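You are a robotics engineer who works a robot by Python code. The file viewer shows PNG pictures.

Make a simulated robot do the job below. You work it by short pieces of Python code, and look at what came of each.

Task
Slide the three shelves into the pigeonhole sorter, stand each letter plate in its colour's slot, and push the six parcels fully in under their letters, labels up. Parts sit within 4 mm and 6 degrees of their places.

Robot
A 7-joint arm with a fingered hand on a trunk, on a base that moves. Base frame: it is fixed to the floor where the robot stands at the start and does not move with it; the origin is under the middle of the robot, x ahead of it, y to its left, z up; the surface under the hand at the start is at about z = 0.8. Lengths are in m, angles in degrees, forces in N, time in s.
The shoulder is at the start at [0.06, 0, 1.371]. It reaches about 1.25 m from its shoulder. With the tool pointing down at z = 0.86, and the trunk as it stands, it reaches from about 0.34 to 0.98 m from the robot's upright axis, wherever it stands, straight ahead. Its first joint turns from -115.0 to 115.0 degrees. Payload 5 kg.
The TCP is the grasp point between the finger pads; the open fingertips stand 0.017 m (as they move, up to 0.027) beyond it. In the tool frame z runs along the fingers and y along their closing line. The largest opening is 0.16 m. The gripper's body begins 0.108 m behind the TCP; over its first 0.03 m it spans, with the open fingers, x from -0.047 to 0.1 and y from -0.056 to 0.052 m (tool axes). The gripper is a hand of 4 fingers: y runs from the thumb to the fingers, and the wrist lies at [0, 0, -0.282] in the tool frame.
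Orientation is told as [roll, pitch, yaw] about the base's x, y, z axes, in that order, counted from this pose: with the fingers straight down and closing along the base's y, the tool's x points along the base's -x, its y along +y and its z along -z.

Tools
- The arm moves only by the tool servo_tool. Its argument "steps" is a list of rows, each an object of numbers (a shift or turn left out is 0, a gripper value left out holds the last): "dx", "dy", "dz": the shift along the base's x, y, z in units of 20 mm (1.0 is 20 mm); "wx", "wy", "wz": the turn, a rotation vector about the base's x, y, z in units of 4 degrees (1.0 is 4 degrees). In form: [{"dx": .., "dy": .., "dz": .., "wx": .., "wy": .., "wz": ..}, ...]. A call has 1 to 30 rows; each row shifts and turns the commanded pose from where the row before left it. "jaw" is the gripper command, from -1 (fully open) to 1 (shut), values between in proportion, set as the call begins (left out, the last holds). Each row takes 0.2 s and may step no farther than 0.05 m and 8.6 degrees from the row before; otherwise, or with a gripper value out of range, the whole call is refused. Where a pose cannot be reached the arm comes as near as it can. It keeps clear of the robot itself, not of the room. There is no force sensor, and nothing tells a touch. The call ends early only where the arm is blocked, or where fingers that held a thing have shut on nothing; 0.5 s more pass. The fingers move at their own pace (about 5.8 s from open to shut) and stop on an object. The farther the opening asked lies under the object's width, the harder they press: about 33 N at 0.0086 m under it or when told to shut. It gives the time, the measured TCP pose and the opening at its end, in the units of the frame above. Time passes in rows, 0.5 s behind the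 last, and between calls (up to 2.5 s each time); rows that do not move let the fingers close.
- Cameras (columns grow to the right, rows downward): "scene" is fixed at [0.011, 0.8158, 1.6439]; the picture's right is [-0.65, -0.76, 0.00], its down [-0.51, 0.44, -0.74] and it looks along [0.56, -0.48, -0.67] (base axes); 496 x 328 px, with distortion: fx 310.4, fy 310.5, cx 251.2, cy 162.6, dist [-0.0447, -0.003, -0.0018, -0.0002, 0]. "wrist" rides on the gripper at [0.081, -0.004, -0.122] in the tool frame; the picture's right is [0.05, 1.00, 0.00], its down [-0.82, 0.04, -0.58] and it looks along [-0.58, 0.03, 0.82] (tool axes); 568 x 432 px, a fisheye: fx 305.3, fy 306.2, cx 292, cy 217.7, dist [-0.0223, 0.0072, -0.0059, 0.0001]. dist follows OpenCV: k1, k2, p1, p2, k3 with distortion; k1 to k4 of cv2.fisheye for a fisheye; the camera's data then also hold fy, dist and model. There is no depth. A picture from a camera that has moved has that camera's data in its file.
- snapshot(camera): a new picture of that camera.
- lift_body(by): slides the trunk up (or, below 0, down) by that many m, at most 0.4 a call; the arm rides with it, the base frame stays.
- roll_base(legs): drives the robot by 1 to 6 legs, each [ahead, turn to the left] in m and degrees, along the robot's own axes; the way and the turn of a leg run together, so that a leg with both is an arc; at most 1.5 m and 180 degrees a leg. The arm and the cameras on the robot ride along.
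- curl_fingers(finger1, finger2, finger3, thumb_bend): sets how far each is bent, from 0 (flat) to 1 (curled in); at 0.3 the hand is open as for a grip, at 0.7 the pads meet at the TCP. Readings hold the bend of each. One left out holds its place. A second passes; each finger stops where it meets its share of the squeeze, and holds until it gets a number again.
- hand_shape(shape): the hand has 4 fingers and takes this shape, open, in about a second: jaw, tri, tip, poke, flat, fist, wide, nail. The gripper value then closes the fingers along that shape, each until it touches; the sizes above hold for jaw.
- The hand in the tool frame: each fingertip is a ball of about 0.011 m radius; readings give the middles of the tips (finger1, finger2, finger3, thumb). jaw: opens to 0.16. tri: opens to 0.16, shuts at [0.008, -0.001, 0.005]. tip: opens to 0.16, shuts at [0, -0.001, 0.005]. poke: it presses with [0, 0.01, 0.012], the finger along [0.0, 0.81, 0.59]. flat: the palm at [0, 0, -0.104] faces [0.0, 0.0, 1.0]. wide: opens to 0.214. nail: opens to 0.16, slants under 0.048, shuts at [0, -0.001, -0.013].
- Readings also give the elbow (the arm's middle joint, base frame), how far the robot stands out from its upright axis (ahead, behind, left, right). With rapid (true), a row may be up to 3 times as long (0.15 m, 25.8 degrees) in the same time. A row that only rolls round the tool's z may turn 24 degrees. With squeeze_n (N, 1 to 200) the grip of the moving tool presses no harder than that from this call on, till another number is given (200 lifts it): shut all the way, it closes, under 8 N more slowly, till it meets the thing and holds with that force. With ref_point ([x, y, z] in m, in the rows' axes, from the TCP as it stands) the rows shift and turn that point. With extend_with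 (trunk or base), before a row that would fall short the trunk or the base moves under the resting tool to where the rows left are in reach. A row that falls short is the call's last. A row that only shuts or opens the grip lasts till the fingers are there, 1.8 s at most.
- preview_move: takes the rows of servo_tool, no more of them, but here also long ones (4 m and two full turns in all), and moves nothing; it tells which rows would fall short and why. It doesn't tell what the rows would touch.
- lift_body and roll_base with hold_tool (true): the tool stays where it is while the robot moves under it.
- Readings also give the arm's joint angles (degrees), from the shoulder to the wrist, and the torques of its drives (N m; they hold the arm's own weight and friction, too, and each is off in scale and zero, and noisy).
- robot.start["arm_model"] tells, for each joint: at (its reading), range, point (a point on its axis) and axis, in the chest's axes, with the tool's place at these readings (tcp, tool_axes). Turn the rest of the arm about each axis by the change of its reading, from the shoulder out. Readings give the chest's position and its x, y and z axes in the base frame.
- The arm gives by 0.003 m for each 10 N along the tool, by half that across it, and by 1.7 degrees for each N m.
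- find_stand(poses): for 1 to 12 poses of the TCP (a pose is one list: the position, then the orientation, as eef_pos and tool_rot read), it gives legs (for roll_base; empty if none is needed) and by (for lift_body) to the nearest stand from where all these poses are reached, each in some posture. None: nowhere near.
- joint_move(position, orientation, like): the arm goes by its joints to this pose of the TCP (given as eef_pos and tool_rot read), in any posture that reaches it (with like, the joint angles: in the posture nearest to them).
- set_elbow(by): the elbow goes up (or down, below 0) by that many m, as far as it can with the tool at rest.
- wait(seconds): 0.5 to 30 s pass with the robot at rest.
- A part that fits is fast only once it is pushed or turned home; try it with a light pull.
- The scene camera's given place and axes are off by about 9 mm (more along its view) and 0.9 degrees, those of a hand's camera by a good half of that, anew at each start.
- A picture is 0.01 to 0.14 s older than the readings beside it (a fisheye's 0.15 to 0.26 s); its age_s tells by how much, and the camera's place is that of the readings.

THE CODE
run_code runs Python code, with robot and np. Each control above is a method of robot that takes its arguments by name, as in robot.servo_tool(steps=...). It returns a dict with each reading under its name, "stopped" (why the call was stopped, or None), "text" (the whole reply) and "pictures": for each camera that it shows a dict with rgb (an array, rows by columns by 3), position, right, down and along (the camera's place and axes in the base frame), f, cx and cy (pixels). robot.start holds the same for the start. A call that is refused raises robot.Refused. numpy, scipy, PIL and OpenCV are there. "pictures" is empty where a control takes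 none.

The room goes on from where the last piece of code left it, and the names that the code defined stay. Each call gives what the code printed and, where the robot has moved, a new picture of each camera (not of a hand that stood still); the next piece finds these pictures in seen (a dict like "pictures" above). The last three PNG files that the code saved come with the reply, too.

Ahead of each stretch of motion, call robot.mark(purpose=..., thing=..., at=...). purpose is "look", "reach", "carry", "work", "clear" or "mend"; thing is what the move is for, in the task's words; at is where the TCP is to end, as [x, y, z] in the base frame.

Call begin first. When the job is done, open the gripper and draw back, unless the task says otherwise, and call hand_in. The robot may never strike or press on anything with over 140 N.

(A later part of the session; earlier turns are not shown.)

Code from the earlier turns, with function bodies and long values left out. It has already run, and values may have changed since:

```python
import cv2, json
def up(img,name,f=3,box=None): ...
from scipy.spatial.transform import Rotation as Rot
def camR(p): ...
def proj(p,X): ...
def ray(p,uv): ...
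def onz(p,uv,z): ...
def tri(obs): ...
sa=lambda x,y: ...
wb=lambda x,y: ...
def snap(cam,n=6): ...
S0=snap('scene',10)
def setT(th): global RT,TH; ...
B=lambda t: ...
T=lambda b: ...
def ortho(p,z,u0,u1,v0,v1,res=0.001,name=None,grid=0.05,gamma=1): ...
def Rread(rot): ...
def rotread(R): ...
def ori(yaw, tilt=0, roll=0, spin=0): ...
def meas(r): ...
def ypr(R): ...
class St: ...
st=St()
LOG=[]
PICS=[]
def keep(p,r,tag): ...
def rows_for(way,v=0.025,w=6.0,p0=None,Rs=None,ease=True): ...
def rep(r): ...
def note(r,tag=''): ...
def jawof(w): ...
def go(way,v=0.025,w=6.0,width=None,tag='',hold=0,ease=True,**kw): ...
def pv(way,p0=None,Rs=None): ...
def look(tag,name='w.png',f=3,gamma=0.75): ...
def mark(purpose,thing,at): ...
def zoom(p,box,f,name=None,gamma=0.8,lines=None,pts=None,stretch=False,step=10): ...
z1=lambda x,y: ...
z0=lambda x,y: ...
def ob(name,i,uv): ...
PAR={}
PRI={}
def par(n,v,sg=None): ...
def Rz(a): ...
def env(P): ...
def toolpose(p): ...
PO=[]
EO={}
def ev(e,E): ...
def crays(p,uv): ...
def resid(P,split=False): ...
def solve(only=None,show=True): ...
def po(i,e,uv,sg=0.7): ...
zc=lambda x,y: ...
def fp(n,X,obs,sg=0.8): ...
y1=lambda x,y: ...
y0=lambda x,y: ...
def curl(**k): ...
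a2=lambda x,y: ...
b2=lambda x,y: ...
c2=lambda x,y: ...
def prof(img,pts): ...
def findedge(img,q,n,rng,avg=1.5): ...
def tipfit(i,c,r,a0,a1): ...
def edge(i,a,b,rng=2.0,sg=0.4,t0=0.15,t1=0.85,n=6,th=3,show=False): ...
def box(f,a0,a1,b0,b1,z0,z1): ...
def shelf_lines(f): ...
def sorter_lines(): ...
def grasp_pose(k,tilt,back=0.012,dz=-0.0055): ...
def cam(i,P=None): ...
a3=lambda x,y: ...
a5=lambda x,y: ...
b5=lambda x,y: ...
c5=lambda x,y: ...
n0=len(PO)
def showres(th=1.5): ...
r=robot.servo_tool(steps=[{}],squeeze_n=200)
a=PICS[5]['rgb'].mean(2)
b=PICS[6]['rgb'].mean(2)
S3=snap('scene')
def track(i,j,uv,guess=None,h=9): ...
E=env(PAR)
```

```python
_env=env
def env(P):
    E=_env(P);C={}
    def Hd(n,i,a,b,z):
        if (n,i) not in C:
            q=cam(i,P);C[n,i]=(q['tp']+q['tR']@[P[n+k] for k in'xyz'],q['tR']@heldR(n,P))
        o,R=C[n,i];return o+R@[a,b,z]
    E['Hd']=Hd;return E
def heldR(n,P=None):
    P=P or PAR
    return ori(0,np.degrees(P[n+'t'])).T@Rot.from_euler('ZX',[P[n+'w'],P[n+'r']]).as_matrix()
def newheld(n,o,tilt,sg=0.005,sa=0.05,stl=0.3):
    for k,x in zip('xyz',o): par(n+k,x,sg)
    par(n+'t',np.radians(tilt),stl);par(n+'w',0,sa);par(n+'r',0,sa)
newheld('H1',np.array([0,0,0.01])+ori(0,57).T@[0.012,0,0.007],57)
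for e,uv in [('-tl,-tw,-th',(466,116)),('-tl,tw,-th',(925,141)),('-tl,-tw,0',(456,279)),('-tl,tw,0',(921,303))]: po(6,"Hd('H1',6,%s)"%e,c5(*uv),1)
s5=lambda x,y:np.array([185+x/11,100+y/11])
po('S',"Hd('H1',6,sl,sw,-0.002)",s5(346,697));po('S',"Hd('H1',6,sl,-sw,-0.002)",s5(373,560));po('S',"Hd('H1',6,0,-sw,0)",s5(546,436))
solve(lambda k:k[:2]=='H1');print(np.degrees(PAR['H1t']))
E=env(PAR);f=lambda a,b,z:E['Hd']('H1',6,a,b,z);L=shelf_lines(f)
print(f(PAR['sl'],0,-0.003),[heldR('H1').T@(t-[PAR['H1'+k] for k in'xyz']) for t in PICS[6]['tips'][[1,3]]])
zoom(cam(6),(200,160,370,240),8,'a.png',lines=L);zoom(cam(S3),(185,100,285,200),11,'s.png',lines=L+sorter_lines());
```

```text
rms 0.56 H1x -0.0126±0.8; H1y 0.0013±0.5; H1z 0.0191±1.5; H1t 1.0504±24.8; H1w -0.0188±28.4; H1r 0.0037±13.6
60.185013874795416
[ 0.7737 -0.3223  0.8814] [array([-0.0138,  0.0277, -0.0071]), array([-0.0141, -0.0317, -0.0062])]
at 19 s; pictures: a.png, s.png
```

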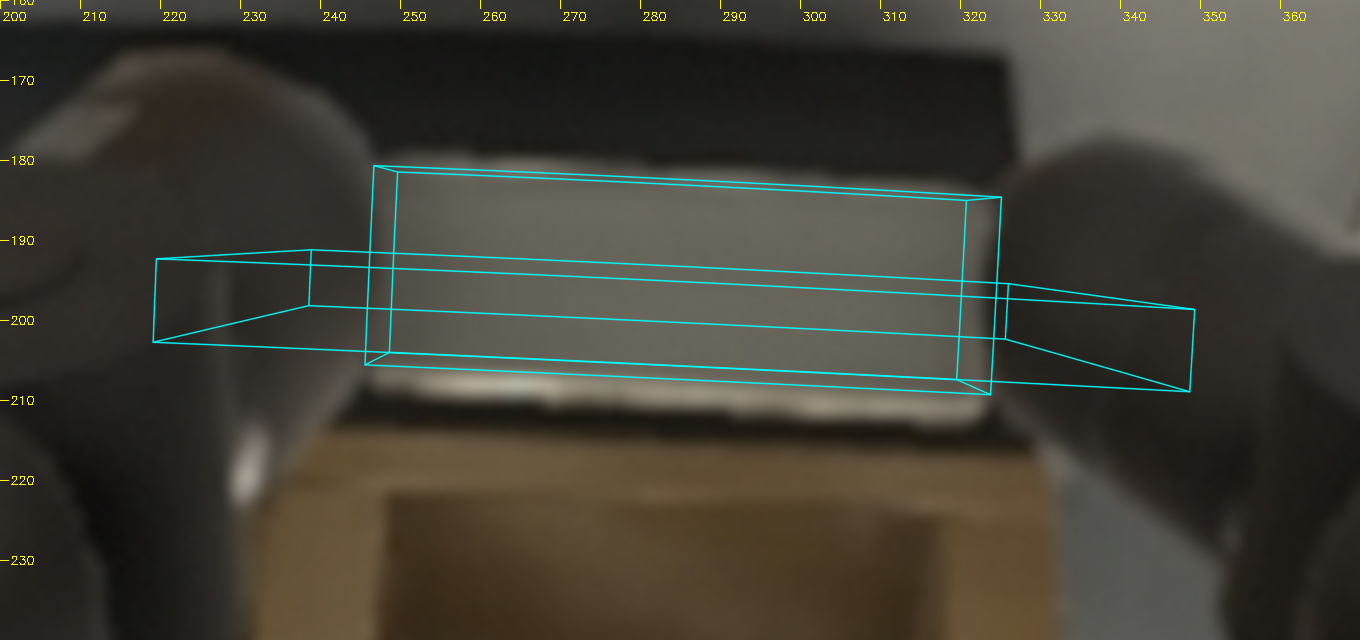

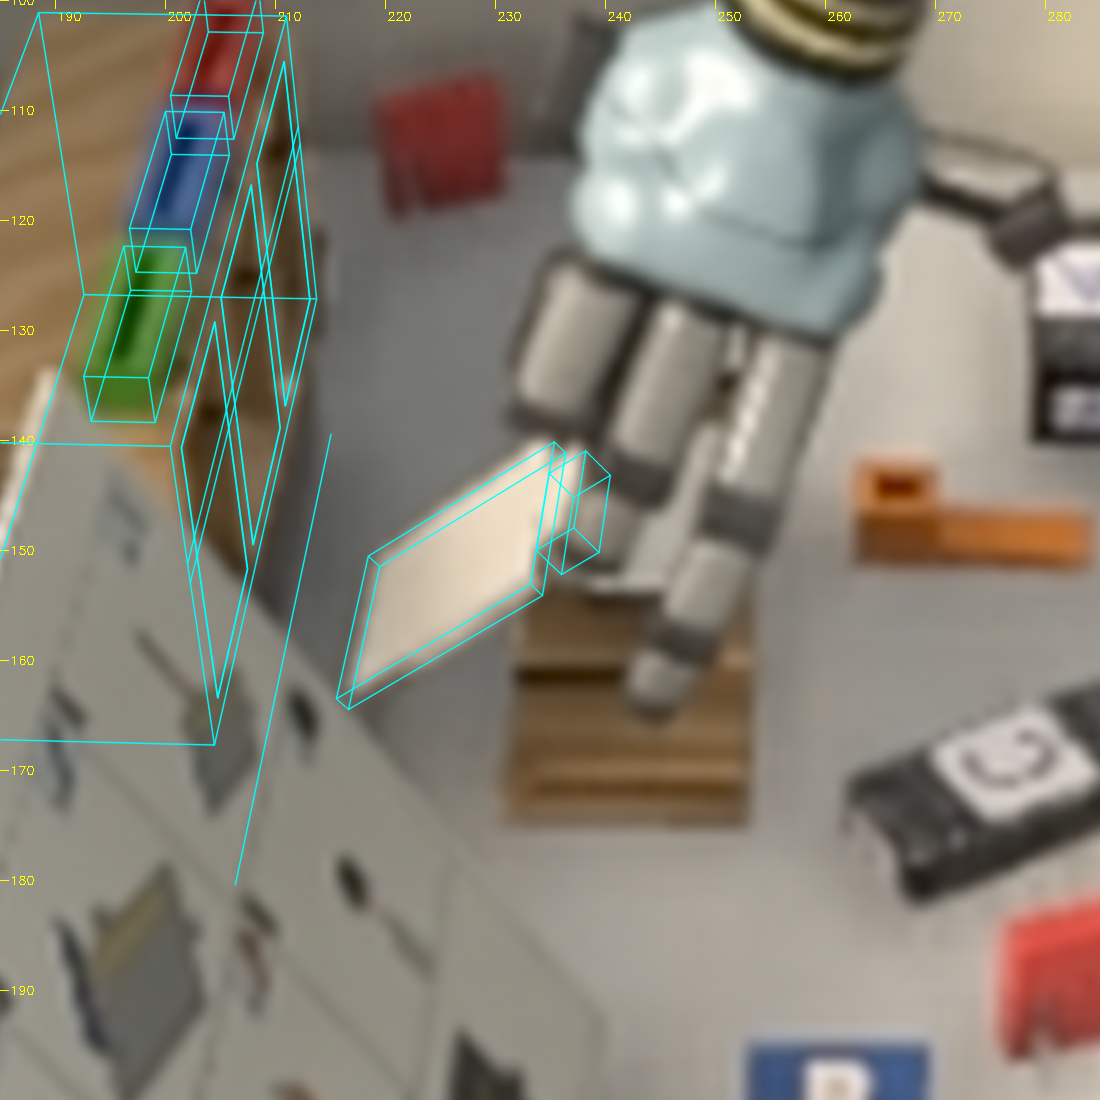

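```python
tgt=np.array([0.703,-0.323,0.843])
mark('mend','first shelf',tgt)
r=go([([0.703,-0.323,0.875],None),(tgt,None)],v=0.014)
r=curl(finger2=0.75,thumb_bend=0.75)
look('levelled',None);q=cam(-1)
zoom(q,(170,140,410,320),6,'b.png');
```

```text
t 21.2 stop None | p [ 0.7032 -0.3247  0.8453] ypr [-0.3 21.9  0.2] | err mm [ 0.2 -1.7  2.3] deg [ 0.2  0.1 -0.3] | w 0.0954 q [-25.0, 65.3, -6.5, 101.0, -65.7, -15.9, -45.4]
t 22.1 stop None | p [ 0.7032 -0.3242  0.8455] ypr [-0.2 21.9  0.2] | err mm [ 0.2 -1.2  2.5] deg [ 0.2  0.1 -0.2] | w 0.0756 q [-25.0, 65.3, -6.6, 101.0, -65.6, -16.0, -45.5]
  tips [[0.0301, 0.0675, 0.0069], [0.0002, 0.0384, 0.0127], [-0.0292, -0.0248, -0.0524], [0.0, -0.0177, 0.0057]] bend [0.42, 0.55, 1.0, 0.69]
pic 7 levelled
at 22 s; pictures: scene, wrist, b.png
```

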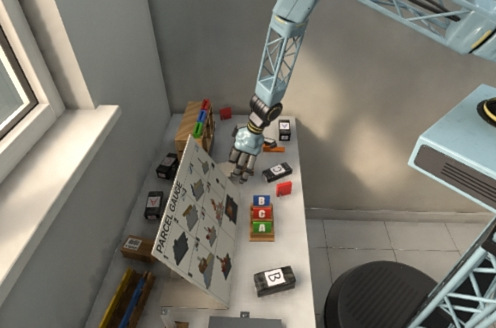

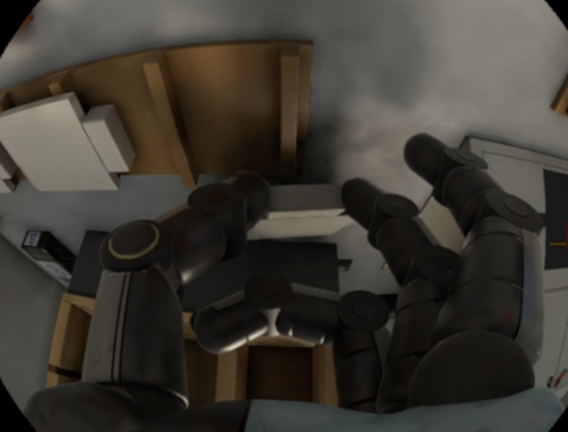

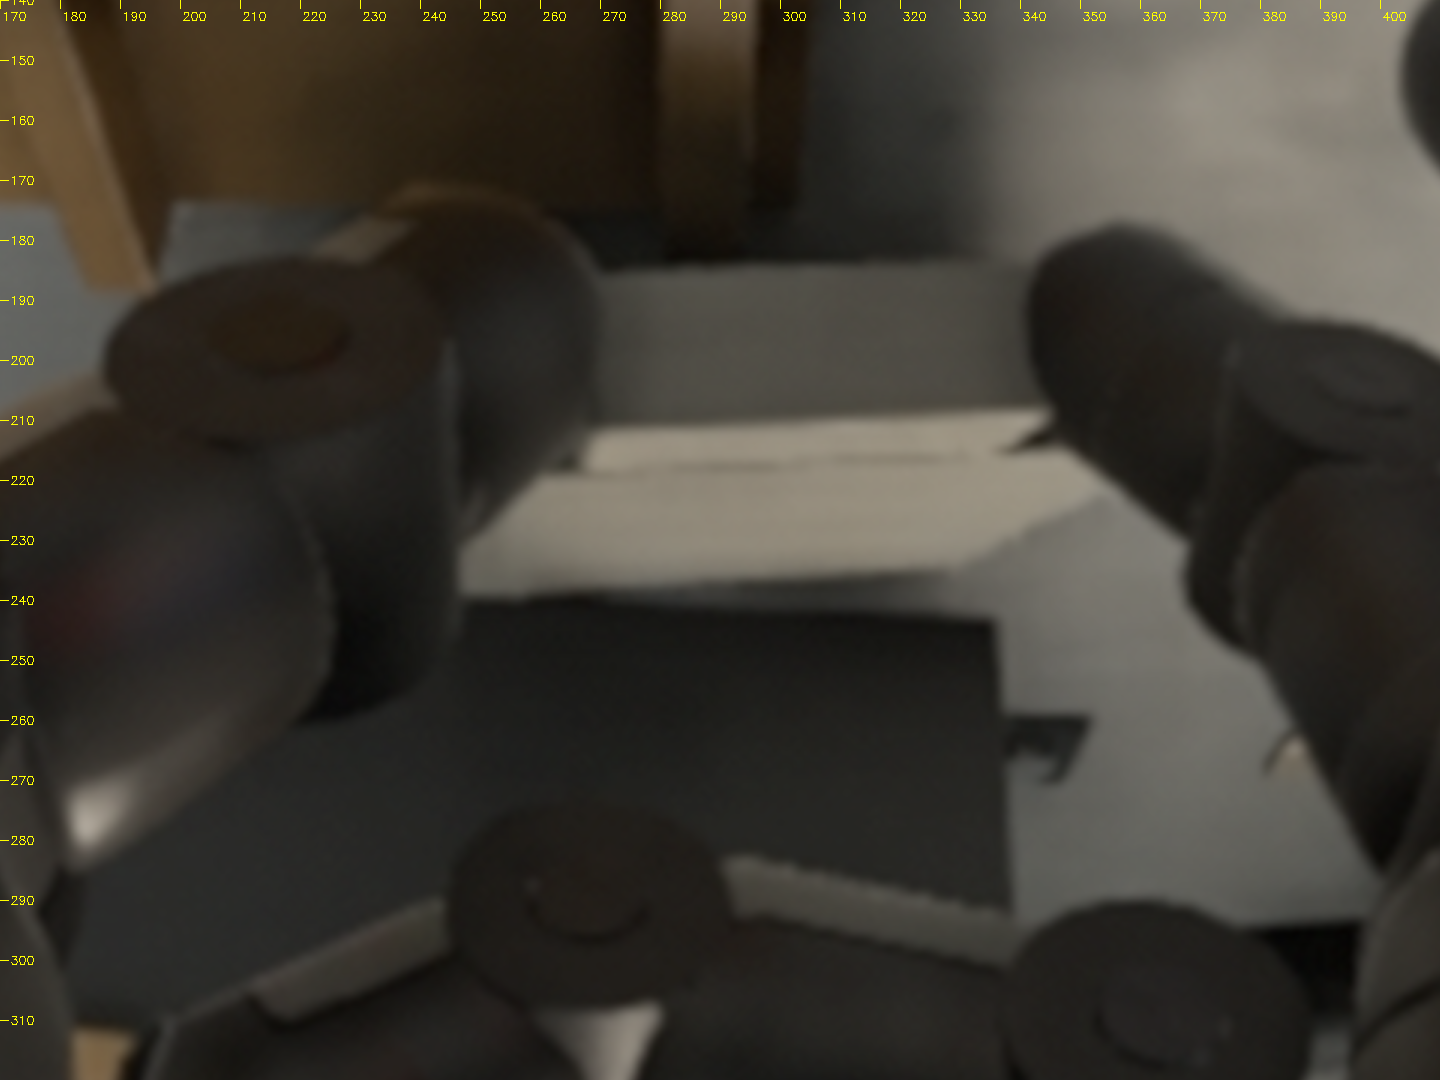

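```python
c7=lambda x,y:np.array([170+x/6,140+y/6])
def held_tips(n,i,P=None):
    P=P or PAR
    return [heldR(n,P).T@(t-[P[n+k] for k in'xyz']) for t in PICS[i]['tips'][[1,3]]]
def me(i,a,b,uvs,sg=0.6): EO[(i,a,b,'m')]=(i,a,b,crays(PICS[i] if i!='S' else S0,np.array(uvs)),sg)
newheld('H2',np.array([0,0.011,0.009])+ori(0,40).T@[0.014,0,0.007],40,sg=0.002,sa=0.2)
h=lambda e:"Hd('H2',7,%s)"%e
me(7,h('-tl,-tw,0'),h('-tl,tw,0'),[c7(600,428),c7(1040,408)]);me(7,h('-tl,-tw,-th'),h('-tl,tw,-th'),[c7(610,272),c7(1000,258)])
me(7,h('sl,-tw,-0.002'),h('sl,tw,-0.002'),[c7(470,598),c7(950,570)]);me(7,h('0,sw,0'),h('sl,sw,0'),[c7(1110,495),c7(975,560)])
po(7,h('0,-tw,0'),c7(578,473));po(7,h('0,tw,0'),c7(1000,453))
solve(lambda k:k[:2]=='H2');print(held_tips('H2',7))
def place(n,o,Rw=None):
    # tool pose that puts held frame n at origin o, orientation Rw (default: sorter axes)
    Rw=Rz(PAR['sy']) if Rw is None else Rw
    R=Rw@heldR(n).T; return np.array(o)-R@[PAR[n+k] for k in'xyz'],R
So=lambda a,b,z:env(PAR)['So'](a,b,z)
tp,R=place('H2',So(-PAR['sl']-0.014,PAR['pit'],PAR['zg']+0.003));print(tp,ypr(R))
way=[(st.p+[0,0,0.03],None),(tp,R)];pv(way)
mark('carry','first shelf',tp)
r=go(way,v=0.018,w=4,hold=2);print(r['fingertips'],r['bend'])
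look('shelf 1 at groove',None);q=cam(-1);E=env(PAR)
zoom(q,(170,140,410,380),5,'a.png',lines=sorter_lines()+shelf_lines(lambda a,b,z:E['Hd']('H2',8,a,b,z)))
zoom(q,(220,160,380,280),9,'b.png');
```

```text
rms 0.58 H2x -0.0140±0.9; H2y 0.0116±0.3; H2z 0.0111±1.3; H2t 0.7291±5.1; H2w -0.1178±17.2; H2r -0.1185±6.6
[array([-0.0126,  0.0266, -0.0076]), array([-0.0105, -0.0299, -0.0089])]
[ 0.7004 -0.3345  0.9468] [ 6.8543 42.5745  6.7413]
every row is in reach
fingertips at the last pose, as now bent (base frame): [[0.659, 0.305, 0.928], [0.698, 0.308, 0.942], [0.743, 0.248, 1.001], [0.741, 0.27, 0.939]]
t 24.4 stop None | p [ 0.7    -0.3337  0.9448] ypr [ 7.  42.5  6.6] | err mm [-0.4  0.9 -2. ] deg [-0.2  0.   0.2] | w 0.0752 q [-18.7, 59.1, -9.1, 110.2, -60.4, -42.7, -60.3]
[[0.0301, 0.0675, 0.0069], [0.0002, 0.0384, 0.0127], [-0.0292, -0.0248, -0.0524], [0.0, -0.0177, 0.0057]] [0.42, 0.55, 1.0, 0.69]
pic 8 shelf 1 at groove
at 24 s; pictures: scene, wrist, a.png, b.png
```

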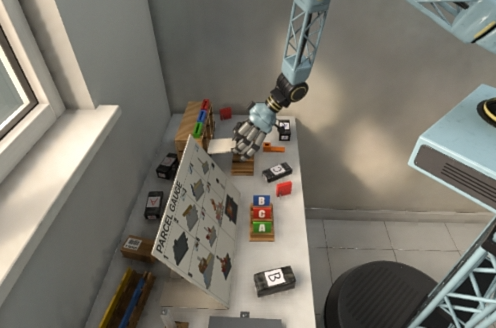

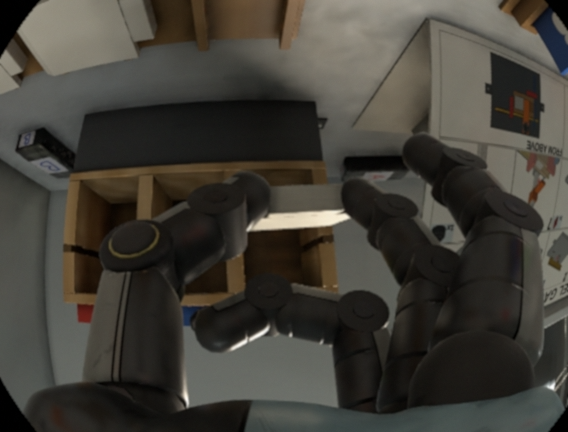

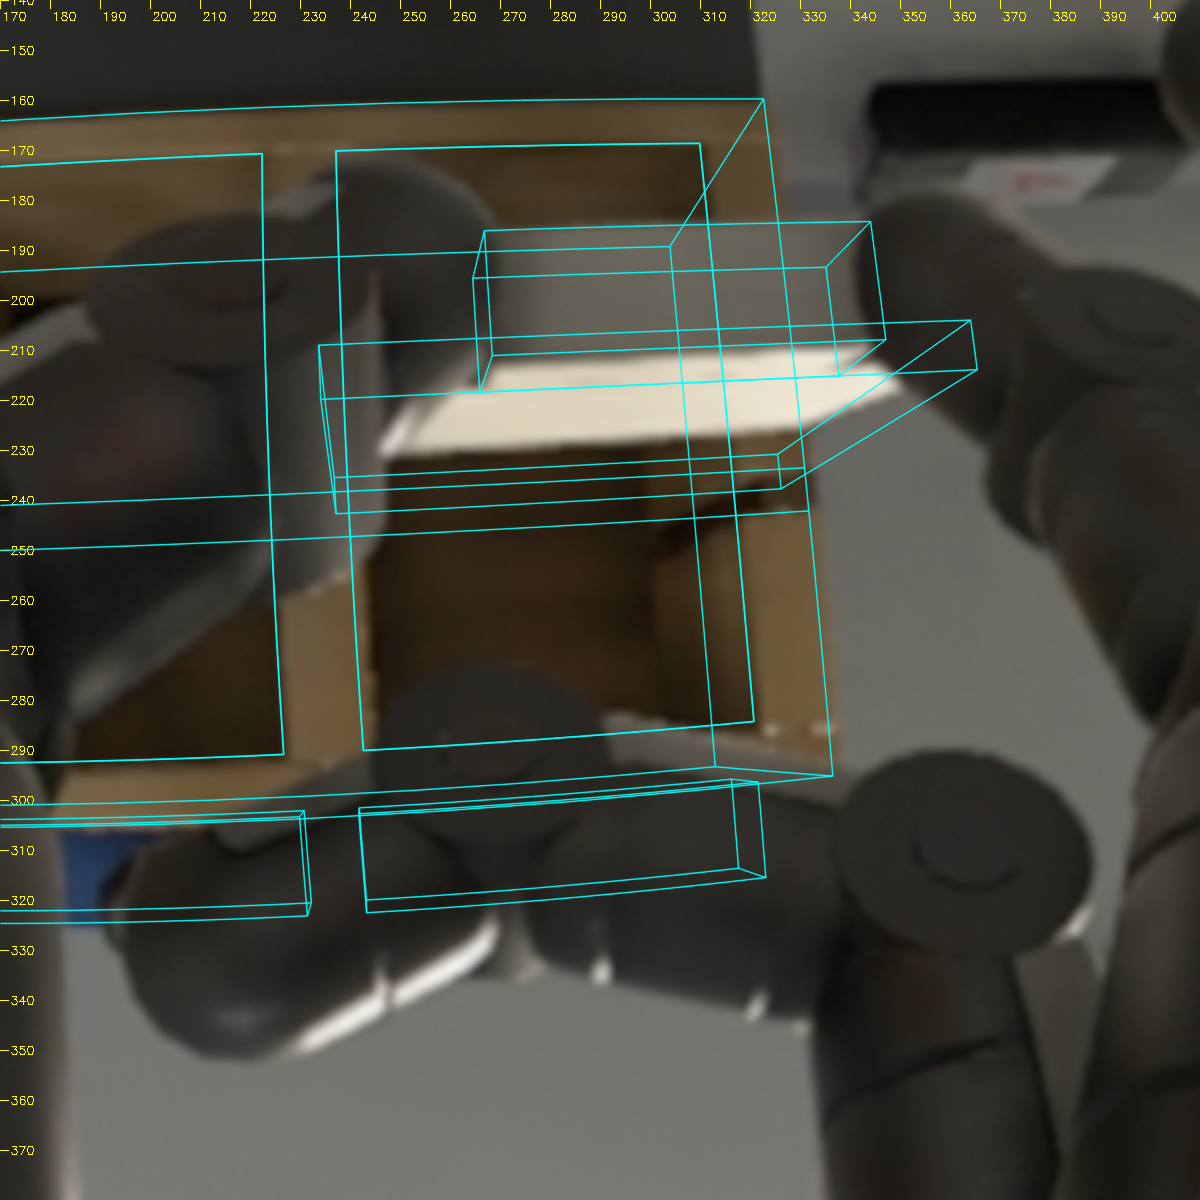

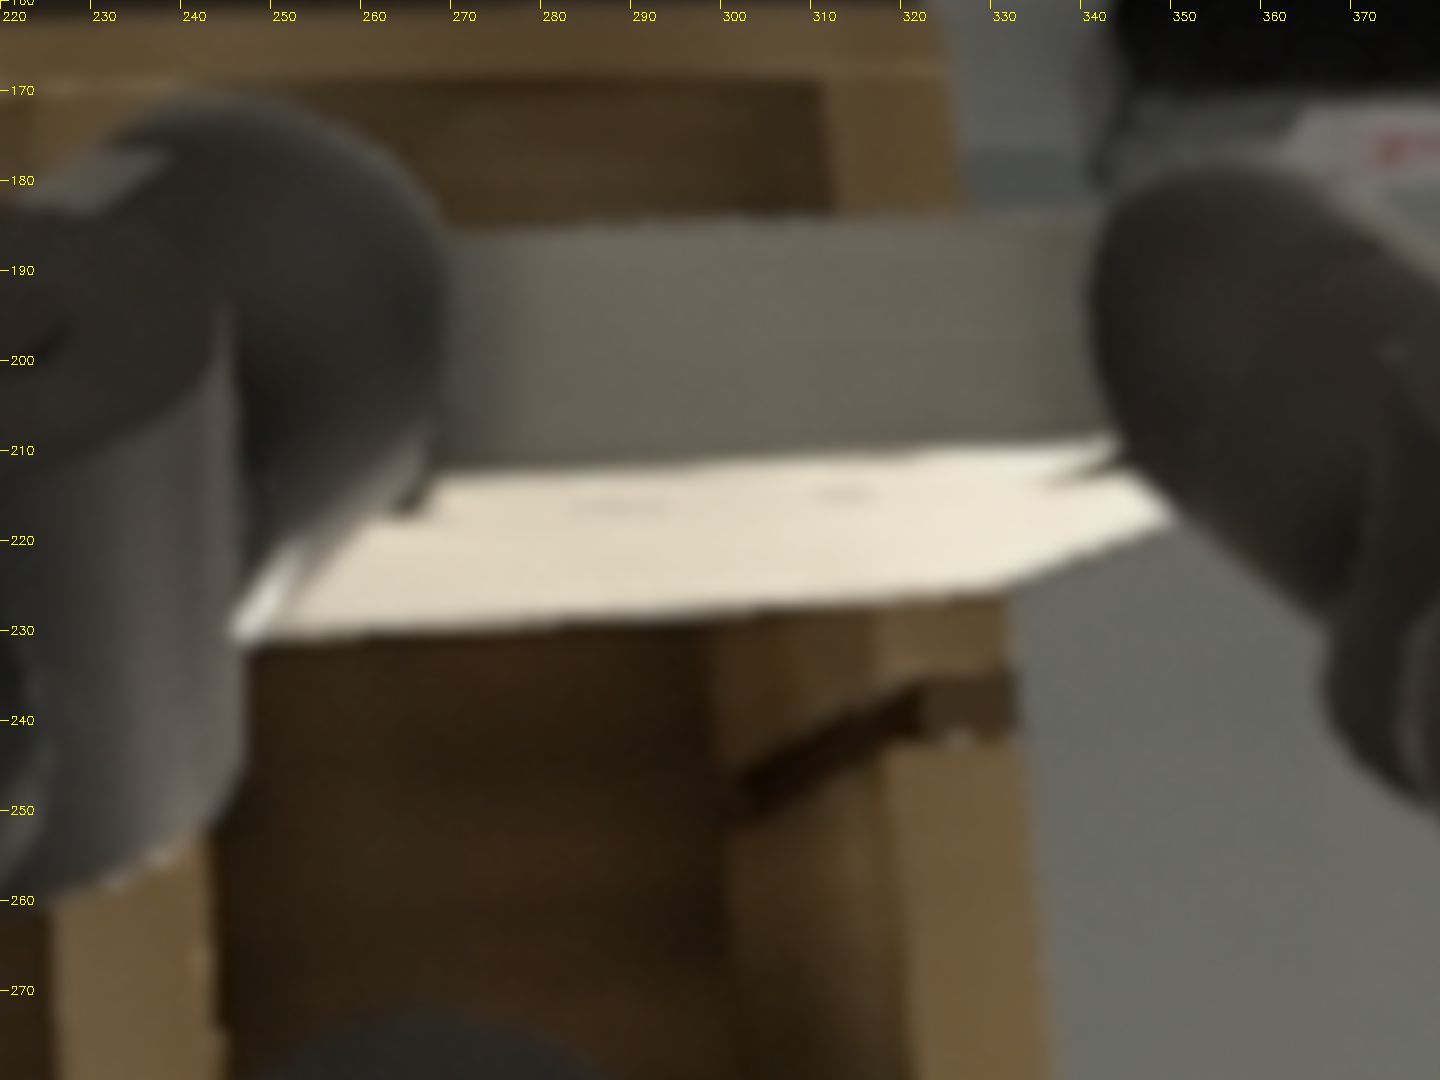

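```python
c8=lambda x,y:np.array([220+x/9,160+y/9])
def copyheld(n,m,sg=0.002):
    for k in 'xyz': par(n+k,PAR[m+k],sg)
    for k in 'twr': par(n+k,PAR[m+k],0.2)
copyheld('H3','H2');h=lambda e:"Hd('H3',8,%s)"%e
me(8,h('-tl,-tw,0'),h('-tl,tw,0'),[c8(450,477),c8(1100,437)]);me(8,h('-tl,-tw,-th'),h('-tl,tw,-th'),[c8(470,232),c8(960,212)])
me(8,h('sl-0.005,-tw,0'),h('sl-0.005,tw,0'),[c8(270,642),c8(620,620),c8(960,594)],0.4);me(8,h('0,sw,0'),h('sl,sw,0'),[c8(1165,524),c8(1010,582)])
po(8,h('0,-tw,0'),c8(418,516));po(8,h('0,tw,0'),c8(1040,487),1.5)
for e,uv in [('So(0,W,zg-gh/2)',(1014,668)),('So(0,W,zg+gh/2)',(1020,740)),('So(0,W-wt,zg+gh/2)',(885,746)),('So(0,W-wt,z2)',(820,78)),('So(0,W,z1)',(942,5))]: po(8,e,c8(*uv),0.5)
solve(show=False)
for a,b,t0,t1 in [('So(0,-W,z1)','So(0,W,z1)',.05,.95),('So(0,-W,z1)','So(0,-W,z4)',.1,.9),('So(0,W,zg)','So(0,W,z4)',.15,.8),('So(0,W-wt,zg)','So(0,W-wt,z3)',.2,.8),('So(0,pit/2+wt/2,zg)','So(0,pit/2+wt/2,z3)',.4,.8),('So(0,pit/2-wt/2,zg)','So(0,pit/2-wt/2,z3)',.45,.9),('So(0,-W+wt,z2)','So(0,-W+wt,z3)',.1,.5),('So(0,-pit/2+wt/2,z2)','So(0,-pit/2+wt/2,zg)',.1,.5),('So(0,-W+wt,z3)','So(0,-pit,z3)',.1,.6),('So(0,0,z3)','So(0,pit/2-wt/2,z3)',.2,.9)]: edge(8,a,b,t0=t0,t1=t1,show=True)
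solve();print(held_tips('H3',8))
E=env(PAR);print([E['Hd']('H3',8,PAR['sl'],b,-0.003) for b in(-0.037,0.037)],So(0,PAR['pit'],PAR['zg']))
tp,R=place('H3',So(-PAR['sl']-0.003,PAR['pit'],PAR['zg']+0.003));print(tp,ypr(R),cam(8)['tp'],st.p)
zoom(cam(8),(50,140,390,340),4,'a.png',lines=sorter_lines()+shelf_lines(lambda a,b,z:E['Hd']('H3',8,a,b,z)))
S4=snap('scene');zoom(cam(S4),(185,115,265,175),14,'s.png',lines=shelf_lines(lambda a,b,z:E['Hd']('H3',8,a,b,z)));
```

```text
So(0,-W,z1) So(0,W,z1) [-0.1 -0.2  0.   0.1  0.4  0.1]
So(0,-W,z1) So(0,-W,z4) [0.  0.4 0.5 0.6 0.4 0.4]
So(0,W,zg) So(0,W,z4) [-0.4 -0.2 -0.1  0.1  0.  -0.1]
So(0,W-wt,zg) So(0,W-wt,z3) [ 0.4 -0.2 -0.4 -0.5  0.   0. ]
So(0,pit/2+wt/2,zg) So(0,pit/2+wt/2,z3) [-0.9 -0.9 -0.8 -0.7 -1.4 -1.1]
So(0,pit/2-wt/2,zg) So(0,pit/2-wt/2,z3) [0.5 0.6 0.7 0.7 0.7 0.6]
So(0,-W+wt,z2) So(0,-W+wt,z3) [ 0.1  0.   0.   0.  -0.2  0.1]
So(0,-pit/2+wt/2,z2) So(0,-pit/2+wt/2,zg) [-0.3 -0.4 -0.5 -0.4  0.2  0.2]
So(0,-W+wt,z3) So(0,-pit,z3) [1.4 1.2 1.1 1.2 1.2 1.3]
So(0,0,z3) So(0,pit/2-wt/2,z3) [1.2 1.6 1.  1.4 0.3 0.7]
rms 0.57 hx -0.0010±0.6; hrx 0.0041±1.5; cx 0.0022±6.8; crx 0.0076±5.5; hy 0.0043±0.6; hry 0.0017±2.2; cy 0.0010±6.6; cry -0.0032±5.8; hz -0.0029±0.8; hrz -0.0034±1.7; cz -0.0006±6.8; crz 0.0082±7.0; su 0.8161±0.6; sv -0.4013±0.6; sy 0.0005±3.1; z0 0.8061±1.1; z1 0.8724±0.8; z2 0.8813±0.9; zg 0.9468±0.8; z3 0.9875±0.8; z4 0.9979±0.8; pit 0.0804±0.3; wt 0.0140±0.2; D 0.0916±1.1; sl_u0 0.0069±0.5; sl_u1 0.0271±0.8; sl_w 0.0352±0.2; z5 1.0152±0.8; zs 0.8242±0.9; sw 0.0370±0.1; sl 0.0860±0.4; tw 0.0199±0.1; tl 0.0161±0.2; th 0.0132±0.2; gh 0.0075±0.3; sth 0.0060±0.3; s1u 0.6820±0.5; s1v -0.3088±0.5; s1y 0.0200±3.5; s2u 0.6847±0.6; s2v -0.4298±0.6; s2y 0.0187±4.7; s3u 0.6873±0.8; s3v -0.5494±1.0; s3y 0.0168±6.3; oh_u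 0.5893±1.0; oh_v -0.4740±2.3; oh_z 0.8296±1.9; rc_u 0.6389±0.6; rc_v -0.3126±0.6; rc_z 0.8031±1.3; bb_u 0.6846±1.3; bb_v -0.2123±1.1; bb_z 0.7985±2.6; bt_u 0.8304±4.5; bt_v -0.2129±2.5; bt_z 1.0692±5.1; cl_u 0.5475±1.1; cl_v -0.3234±1.4; cl_z 0.8263±2.2; lag 0.0878±43.6; H1x -0.0126±0.9; H1y 0.0010±0.6; H1z 0.0188±1.7; H1t 1.0549±27.0; H1w -0.0146±29.9; H1r 0.0047±12.3; H2x -0.0145±1.0; H2y 0.0112±0.5; H2z 0.0116±1.4; H2t 0.7304±5.2; H2w -0.1120±17.5; H2r -0.1183±6.6; H3x -0.0134±1.0; H3y 0.0112±0.5; H3z 0.0117±1.5; H3t 0.8220±4.1; H3w -0.1087±21.3; H3r -0.1208±5.3
[array([-0.0114,  0.0272, -0.0074]), array([-0.0103, -0.0293, -0.0093])]
[array([ 0.8036, -0.356 ,  0.9368]), array([ 0.8019, -0.282 ,  0.9357])] [ 0.8161 -0.3208  0.9468]
[ 0.7107 -0.3336  0.9464] [ 6.2971 47.8505  6.8778] [ 0.7011 -0.334   0.9454] [ 0.7004 -0.3345  0.9468]
at 24 s; pictures: a.png, s.png
```

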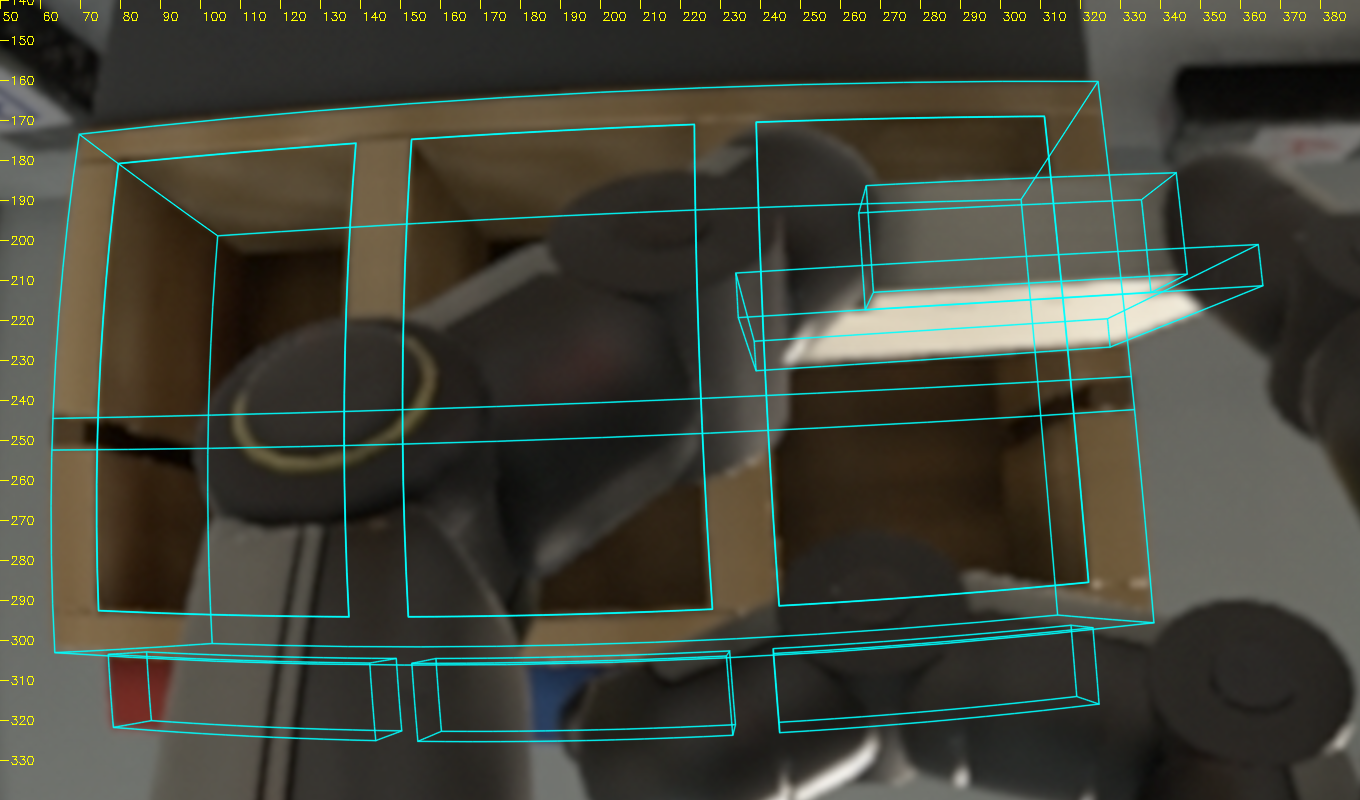

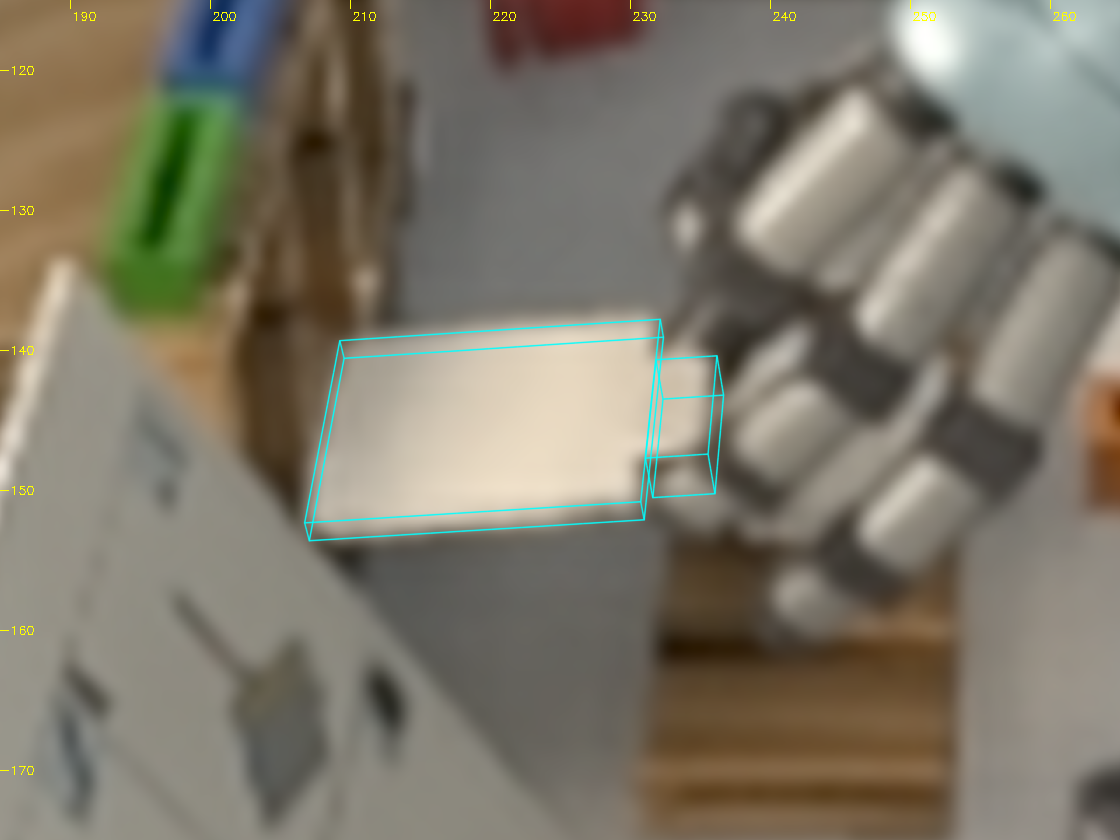

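```python
tp,R=place('H3',So(-PAR['sl']-0.001,PAR['pit']-0.0005,PAR['zg']+0.004))
r=go([(tp-[0.004,0,0],R),(tp,R)],v=0.005,w=3,hold=1)
look('shelf 1 at mouth',None);q=cam(-1);E=env(PAR)
zoom(q,(220,160,380,280),8,'a.png',lines=sorter_lines()+shelf_lines(lambda a,b,z:E['Hd']('H3',len(PICS)-1,a,b,z)))
zoom(q,(220,160,380,280),8,'b.png');
print([E['Hd']('H3',len(PICS)-1,PAR['sl'],b,-0.003) for b in(-0.037,0.037)],So(0,PAR['pit'],PAR['zg']))
```

```text
t 25.6 stop None | p [ 0.7118 -0.3343  0.9443] ypr [ 6.4 47.6  7.1] | err mm [-0.9 -0.2 -3.1] deg [0.2 0.3 0.2] | w 0.0752 q [-17.7, 60.8, -8.3, 109.8, -56.0, -47.6, -64.2]
pic 9 shelf 1 at mouth
[array([ 0.8154, -0.3583,  0.9445]), array([ 0.8152, -0.2843,  0.9447])] [ 0.8161 -0.3208  0.9468]
at 26 s; pictures: scene, wrist, a.png, b.png
```

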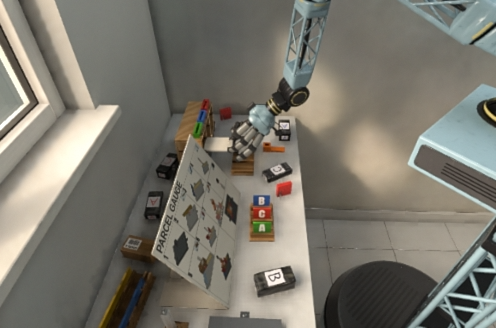

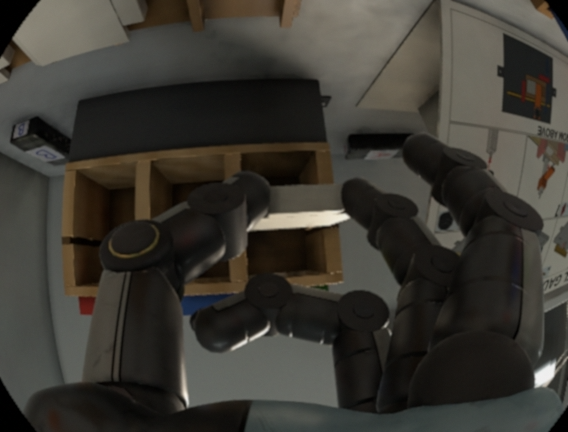

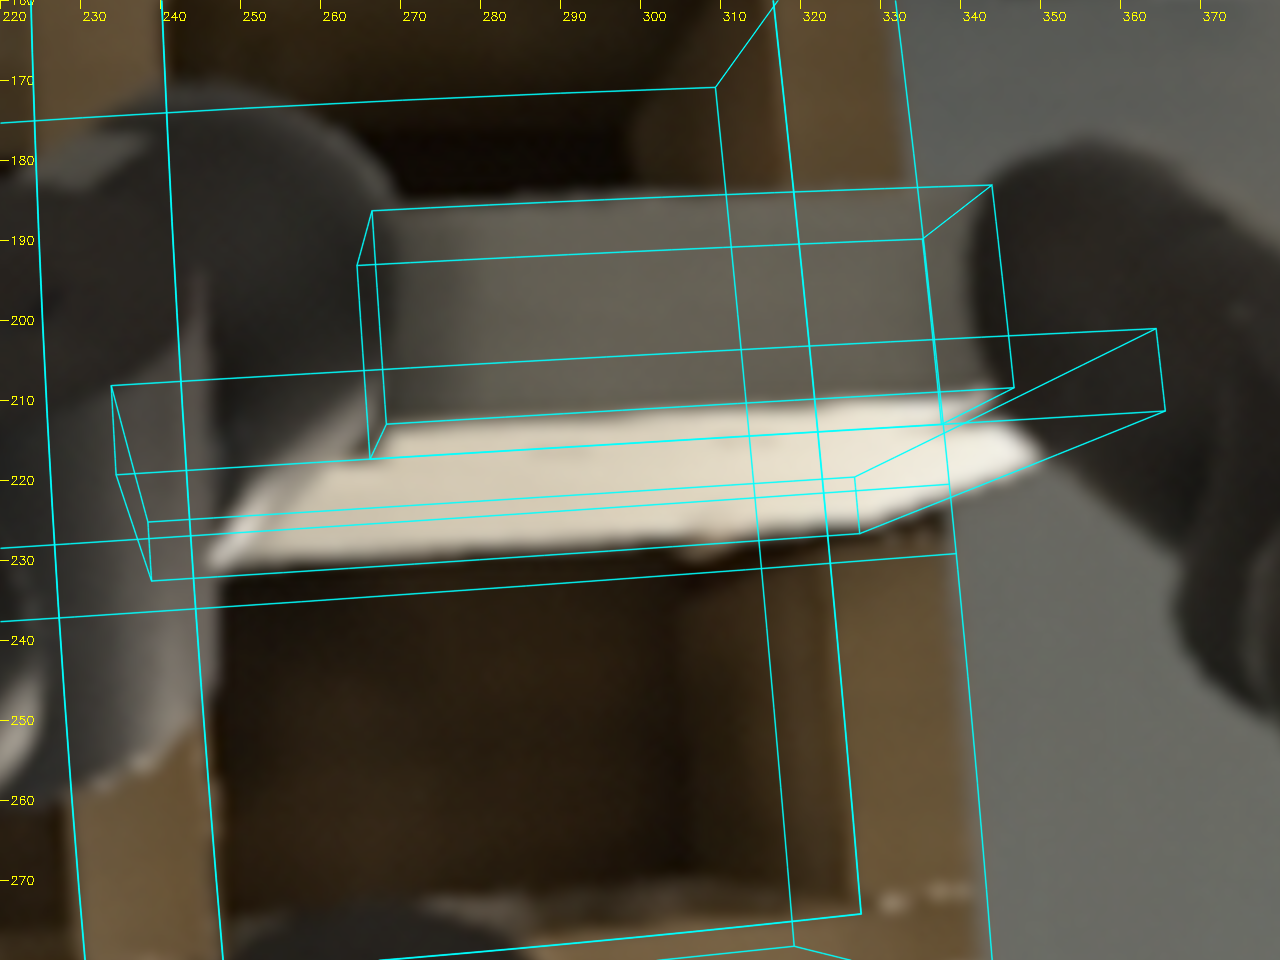

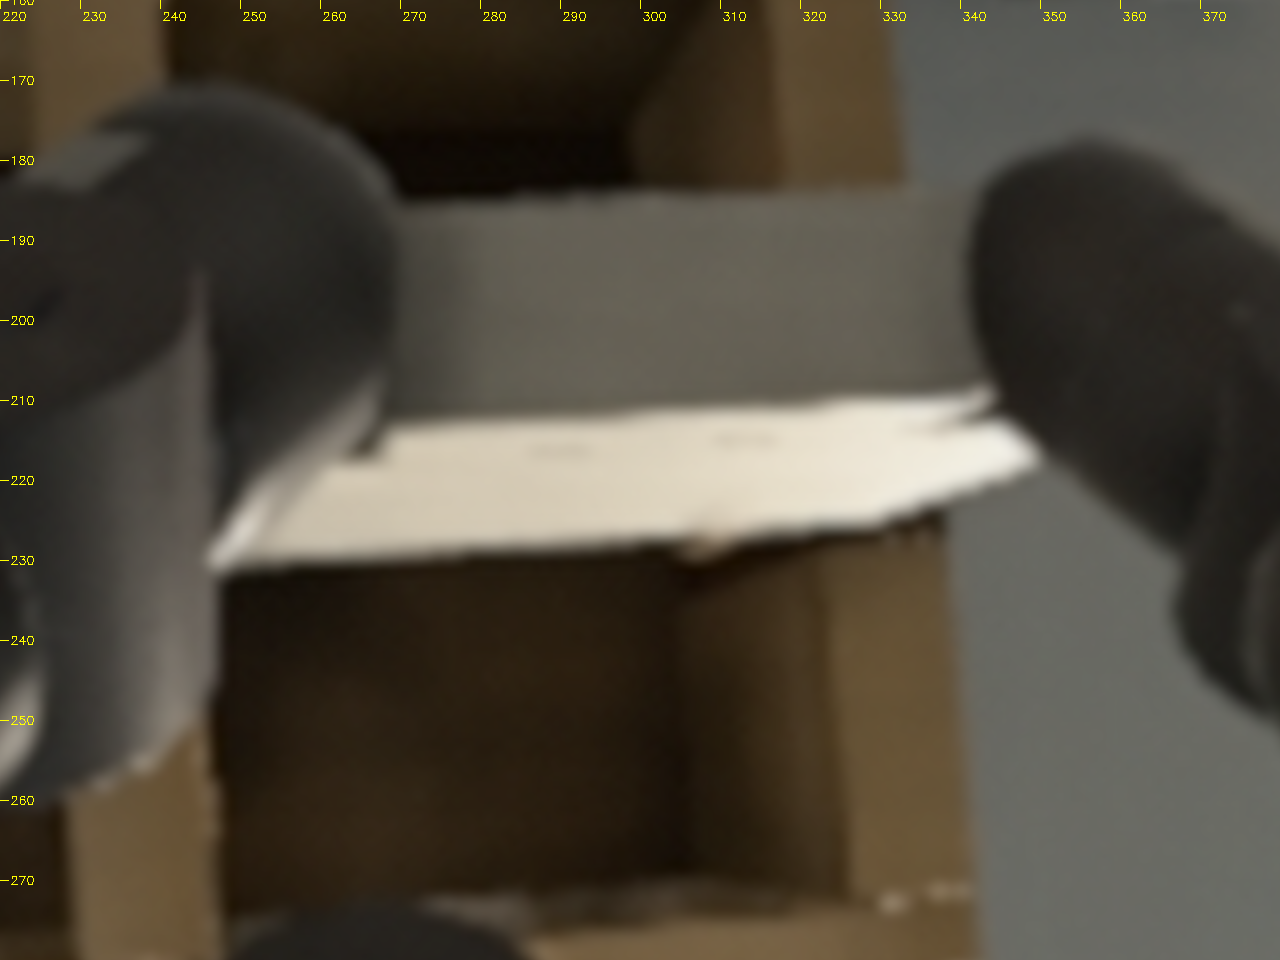

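```python
mark('work','first shelf',st.p+[0.087,0,0.001])
r=go([(st.p+[0.002,0,0.0012],None),(st.p+[0.025,0,0.0012],None)],v=0.005,hold=1);print(r['fingertips'],r['joint torques'])
def chk(n,tag,box_=(200,140,400,300),f=6):
    look(tag,None);q=cam(-1);E=env(PAR);i=len(PICS)-1
    zoom(q,box_,f,'a.png',lines=sorter_lines()+shelf_lines(lambda a,b,z:E['Hd'](n,i,a,b,z)))
    zoom(q,box_,f,'b.png');print([E['Hd'](n,i,PAR['sl'],b,-0.003) for b in(-0.037,0.037)])
chk('H3','shelf 1 part in')
```

```text
t 27.3 stop None | p [ 0.7378 -0.3347  0.9475] ypr [ 6.4 47.7  7.1] | err mm [ 0.2 -0.6 -1.1] deg [0.2 0.2 0.2] | w 0.0752 q [-18.4, 61.1, -7.6, 107.1, -56.7, -45.6, -62.0]
[[0.0301, 0.0675, 0.0069], [0.0002, 0.0384, 0.0127], [-0.0292, -0.0248, -0.0524], [0.0, -0.0177, 0.0057]] [0.7, -53.13, -0.96, -6.83, -0.02, -1.91, 0.35]
pic 10 shelf 1 part in
[array([ 0.84  , -0.3586,  0.9481]), array([ 0.8397, -0.2846,  0.9483])]
at 27 s; pictures: scene, wrist, a.png, b.png
```

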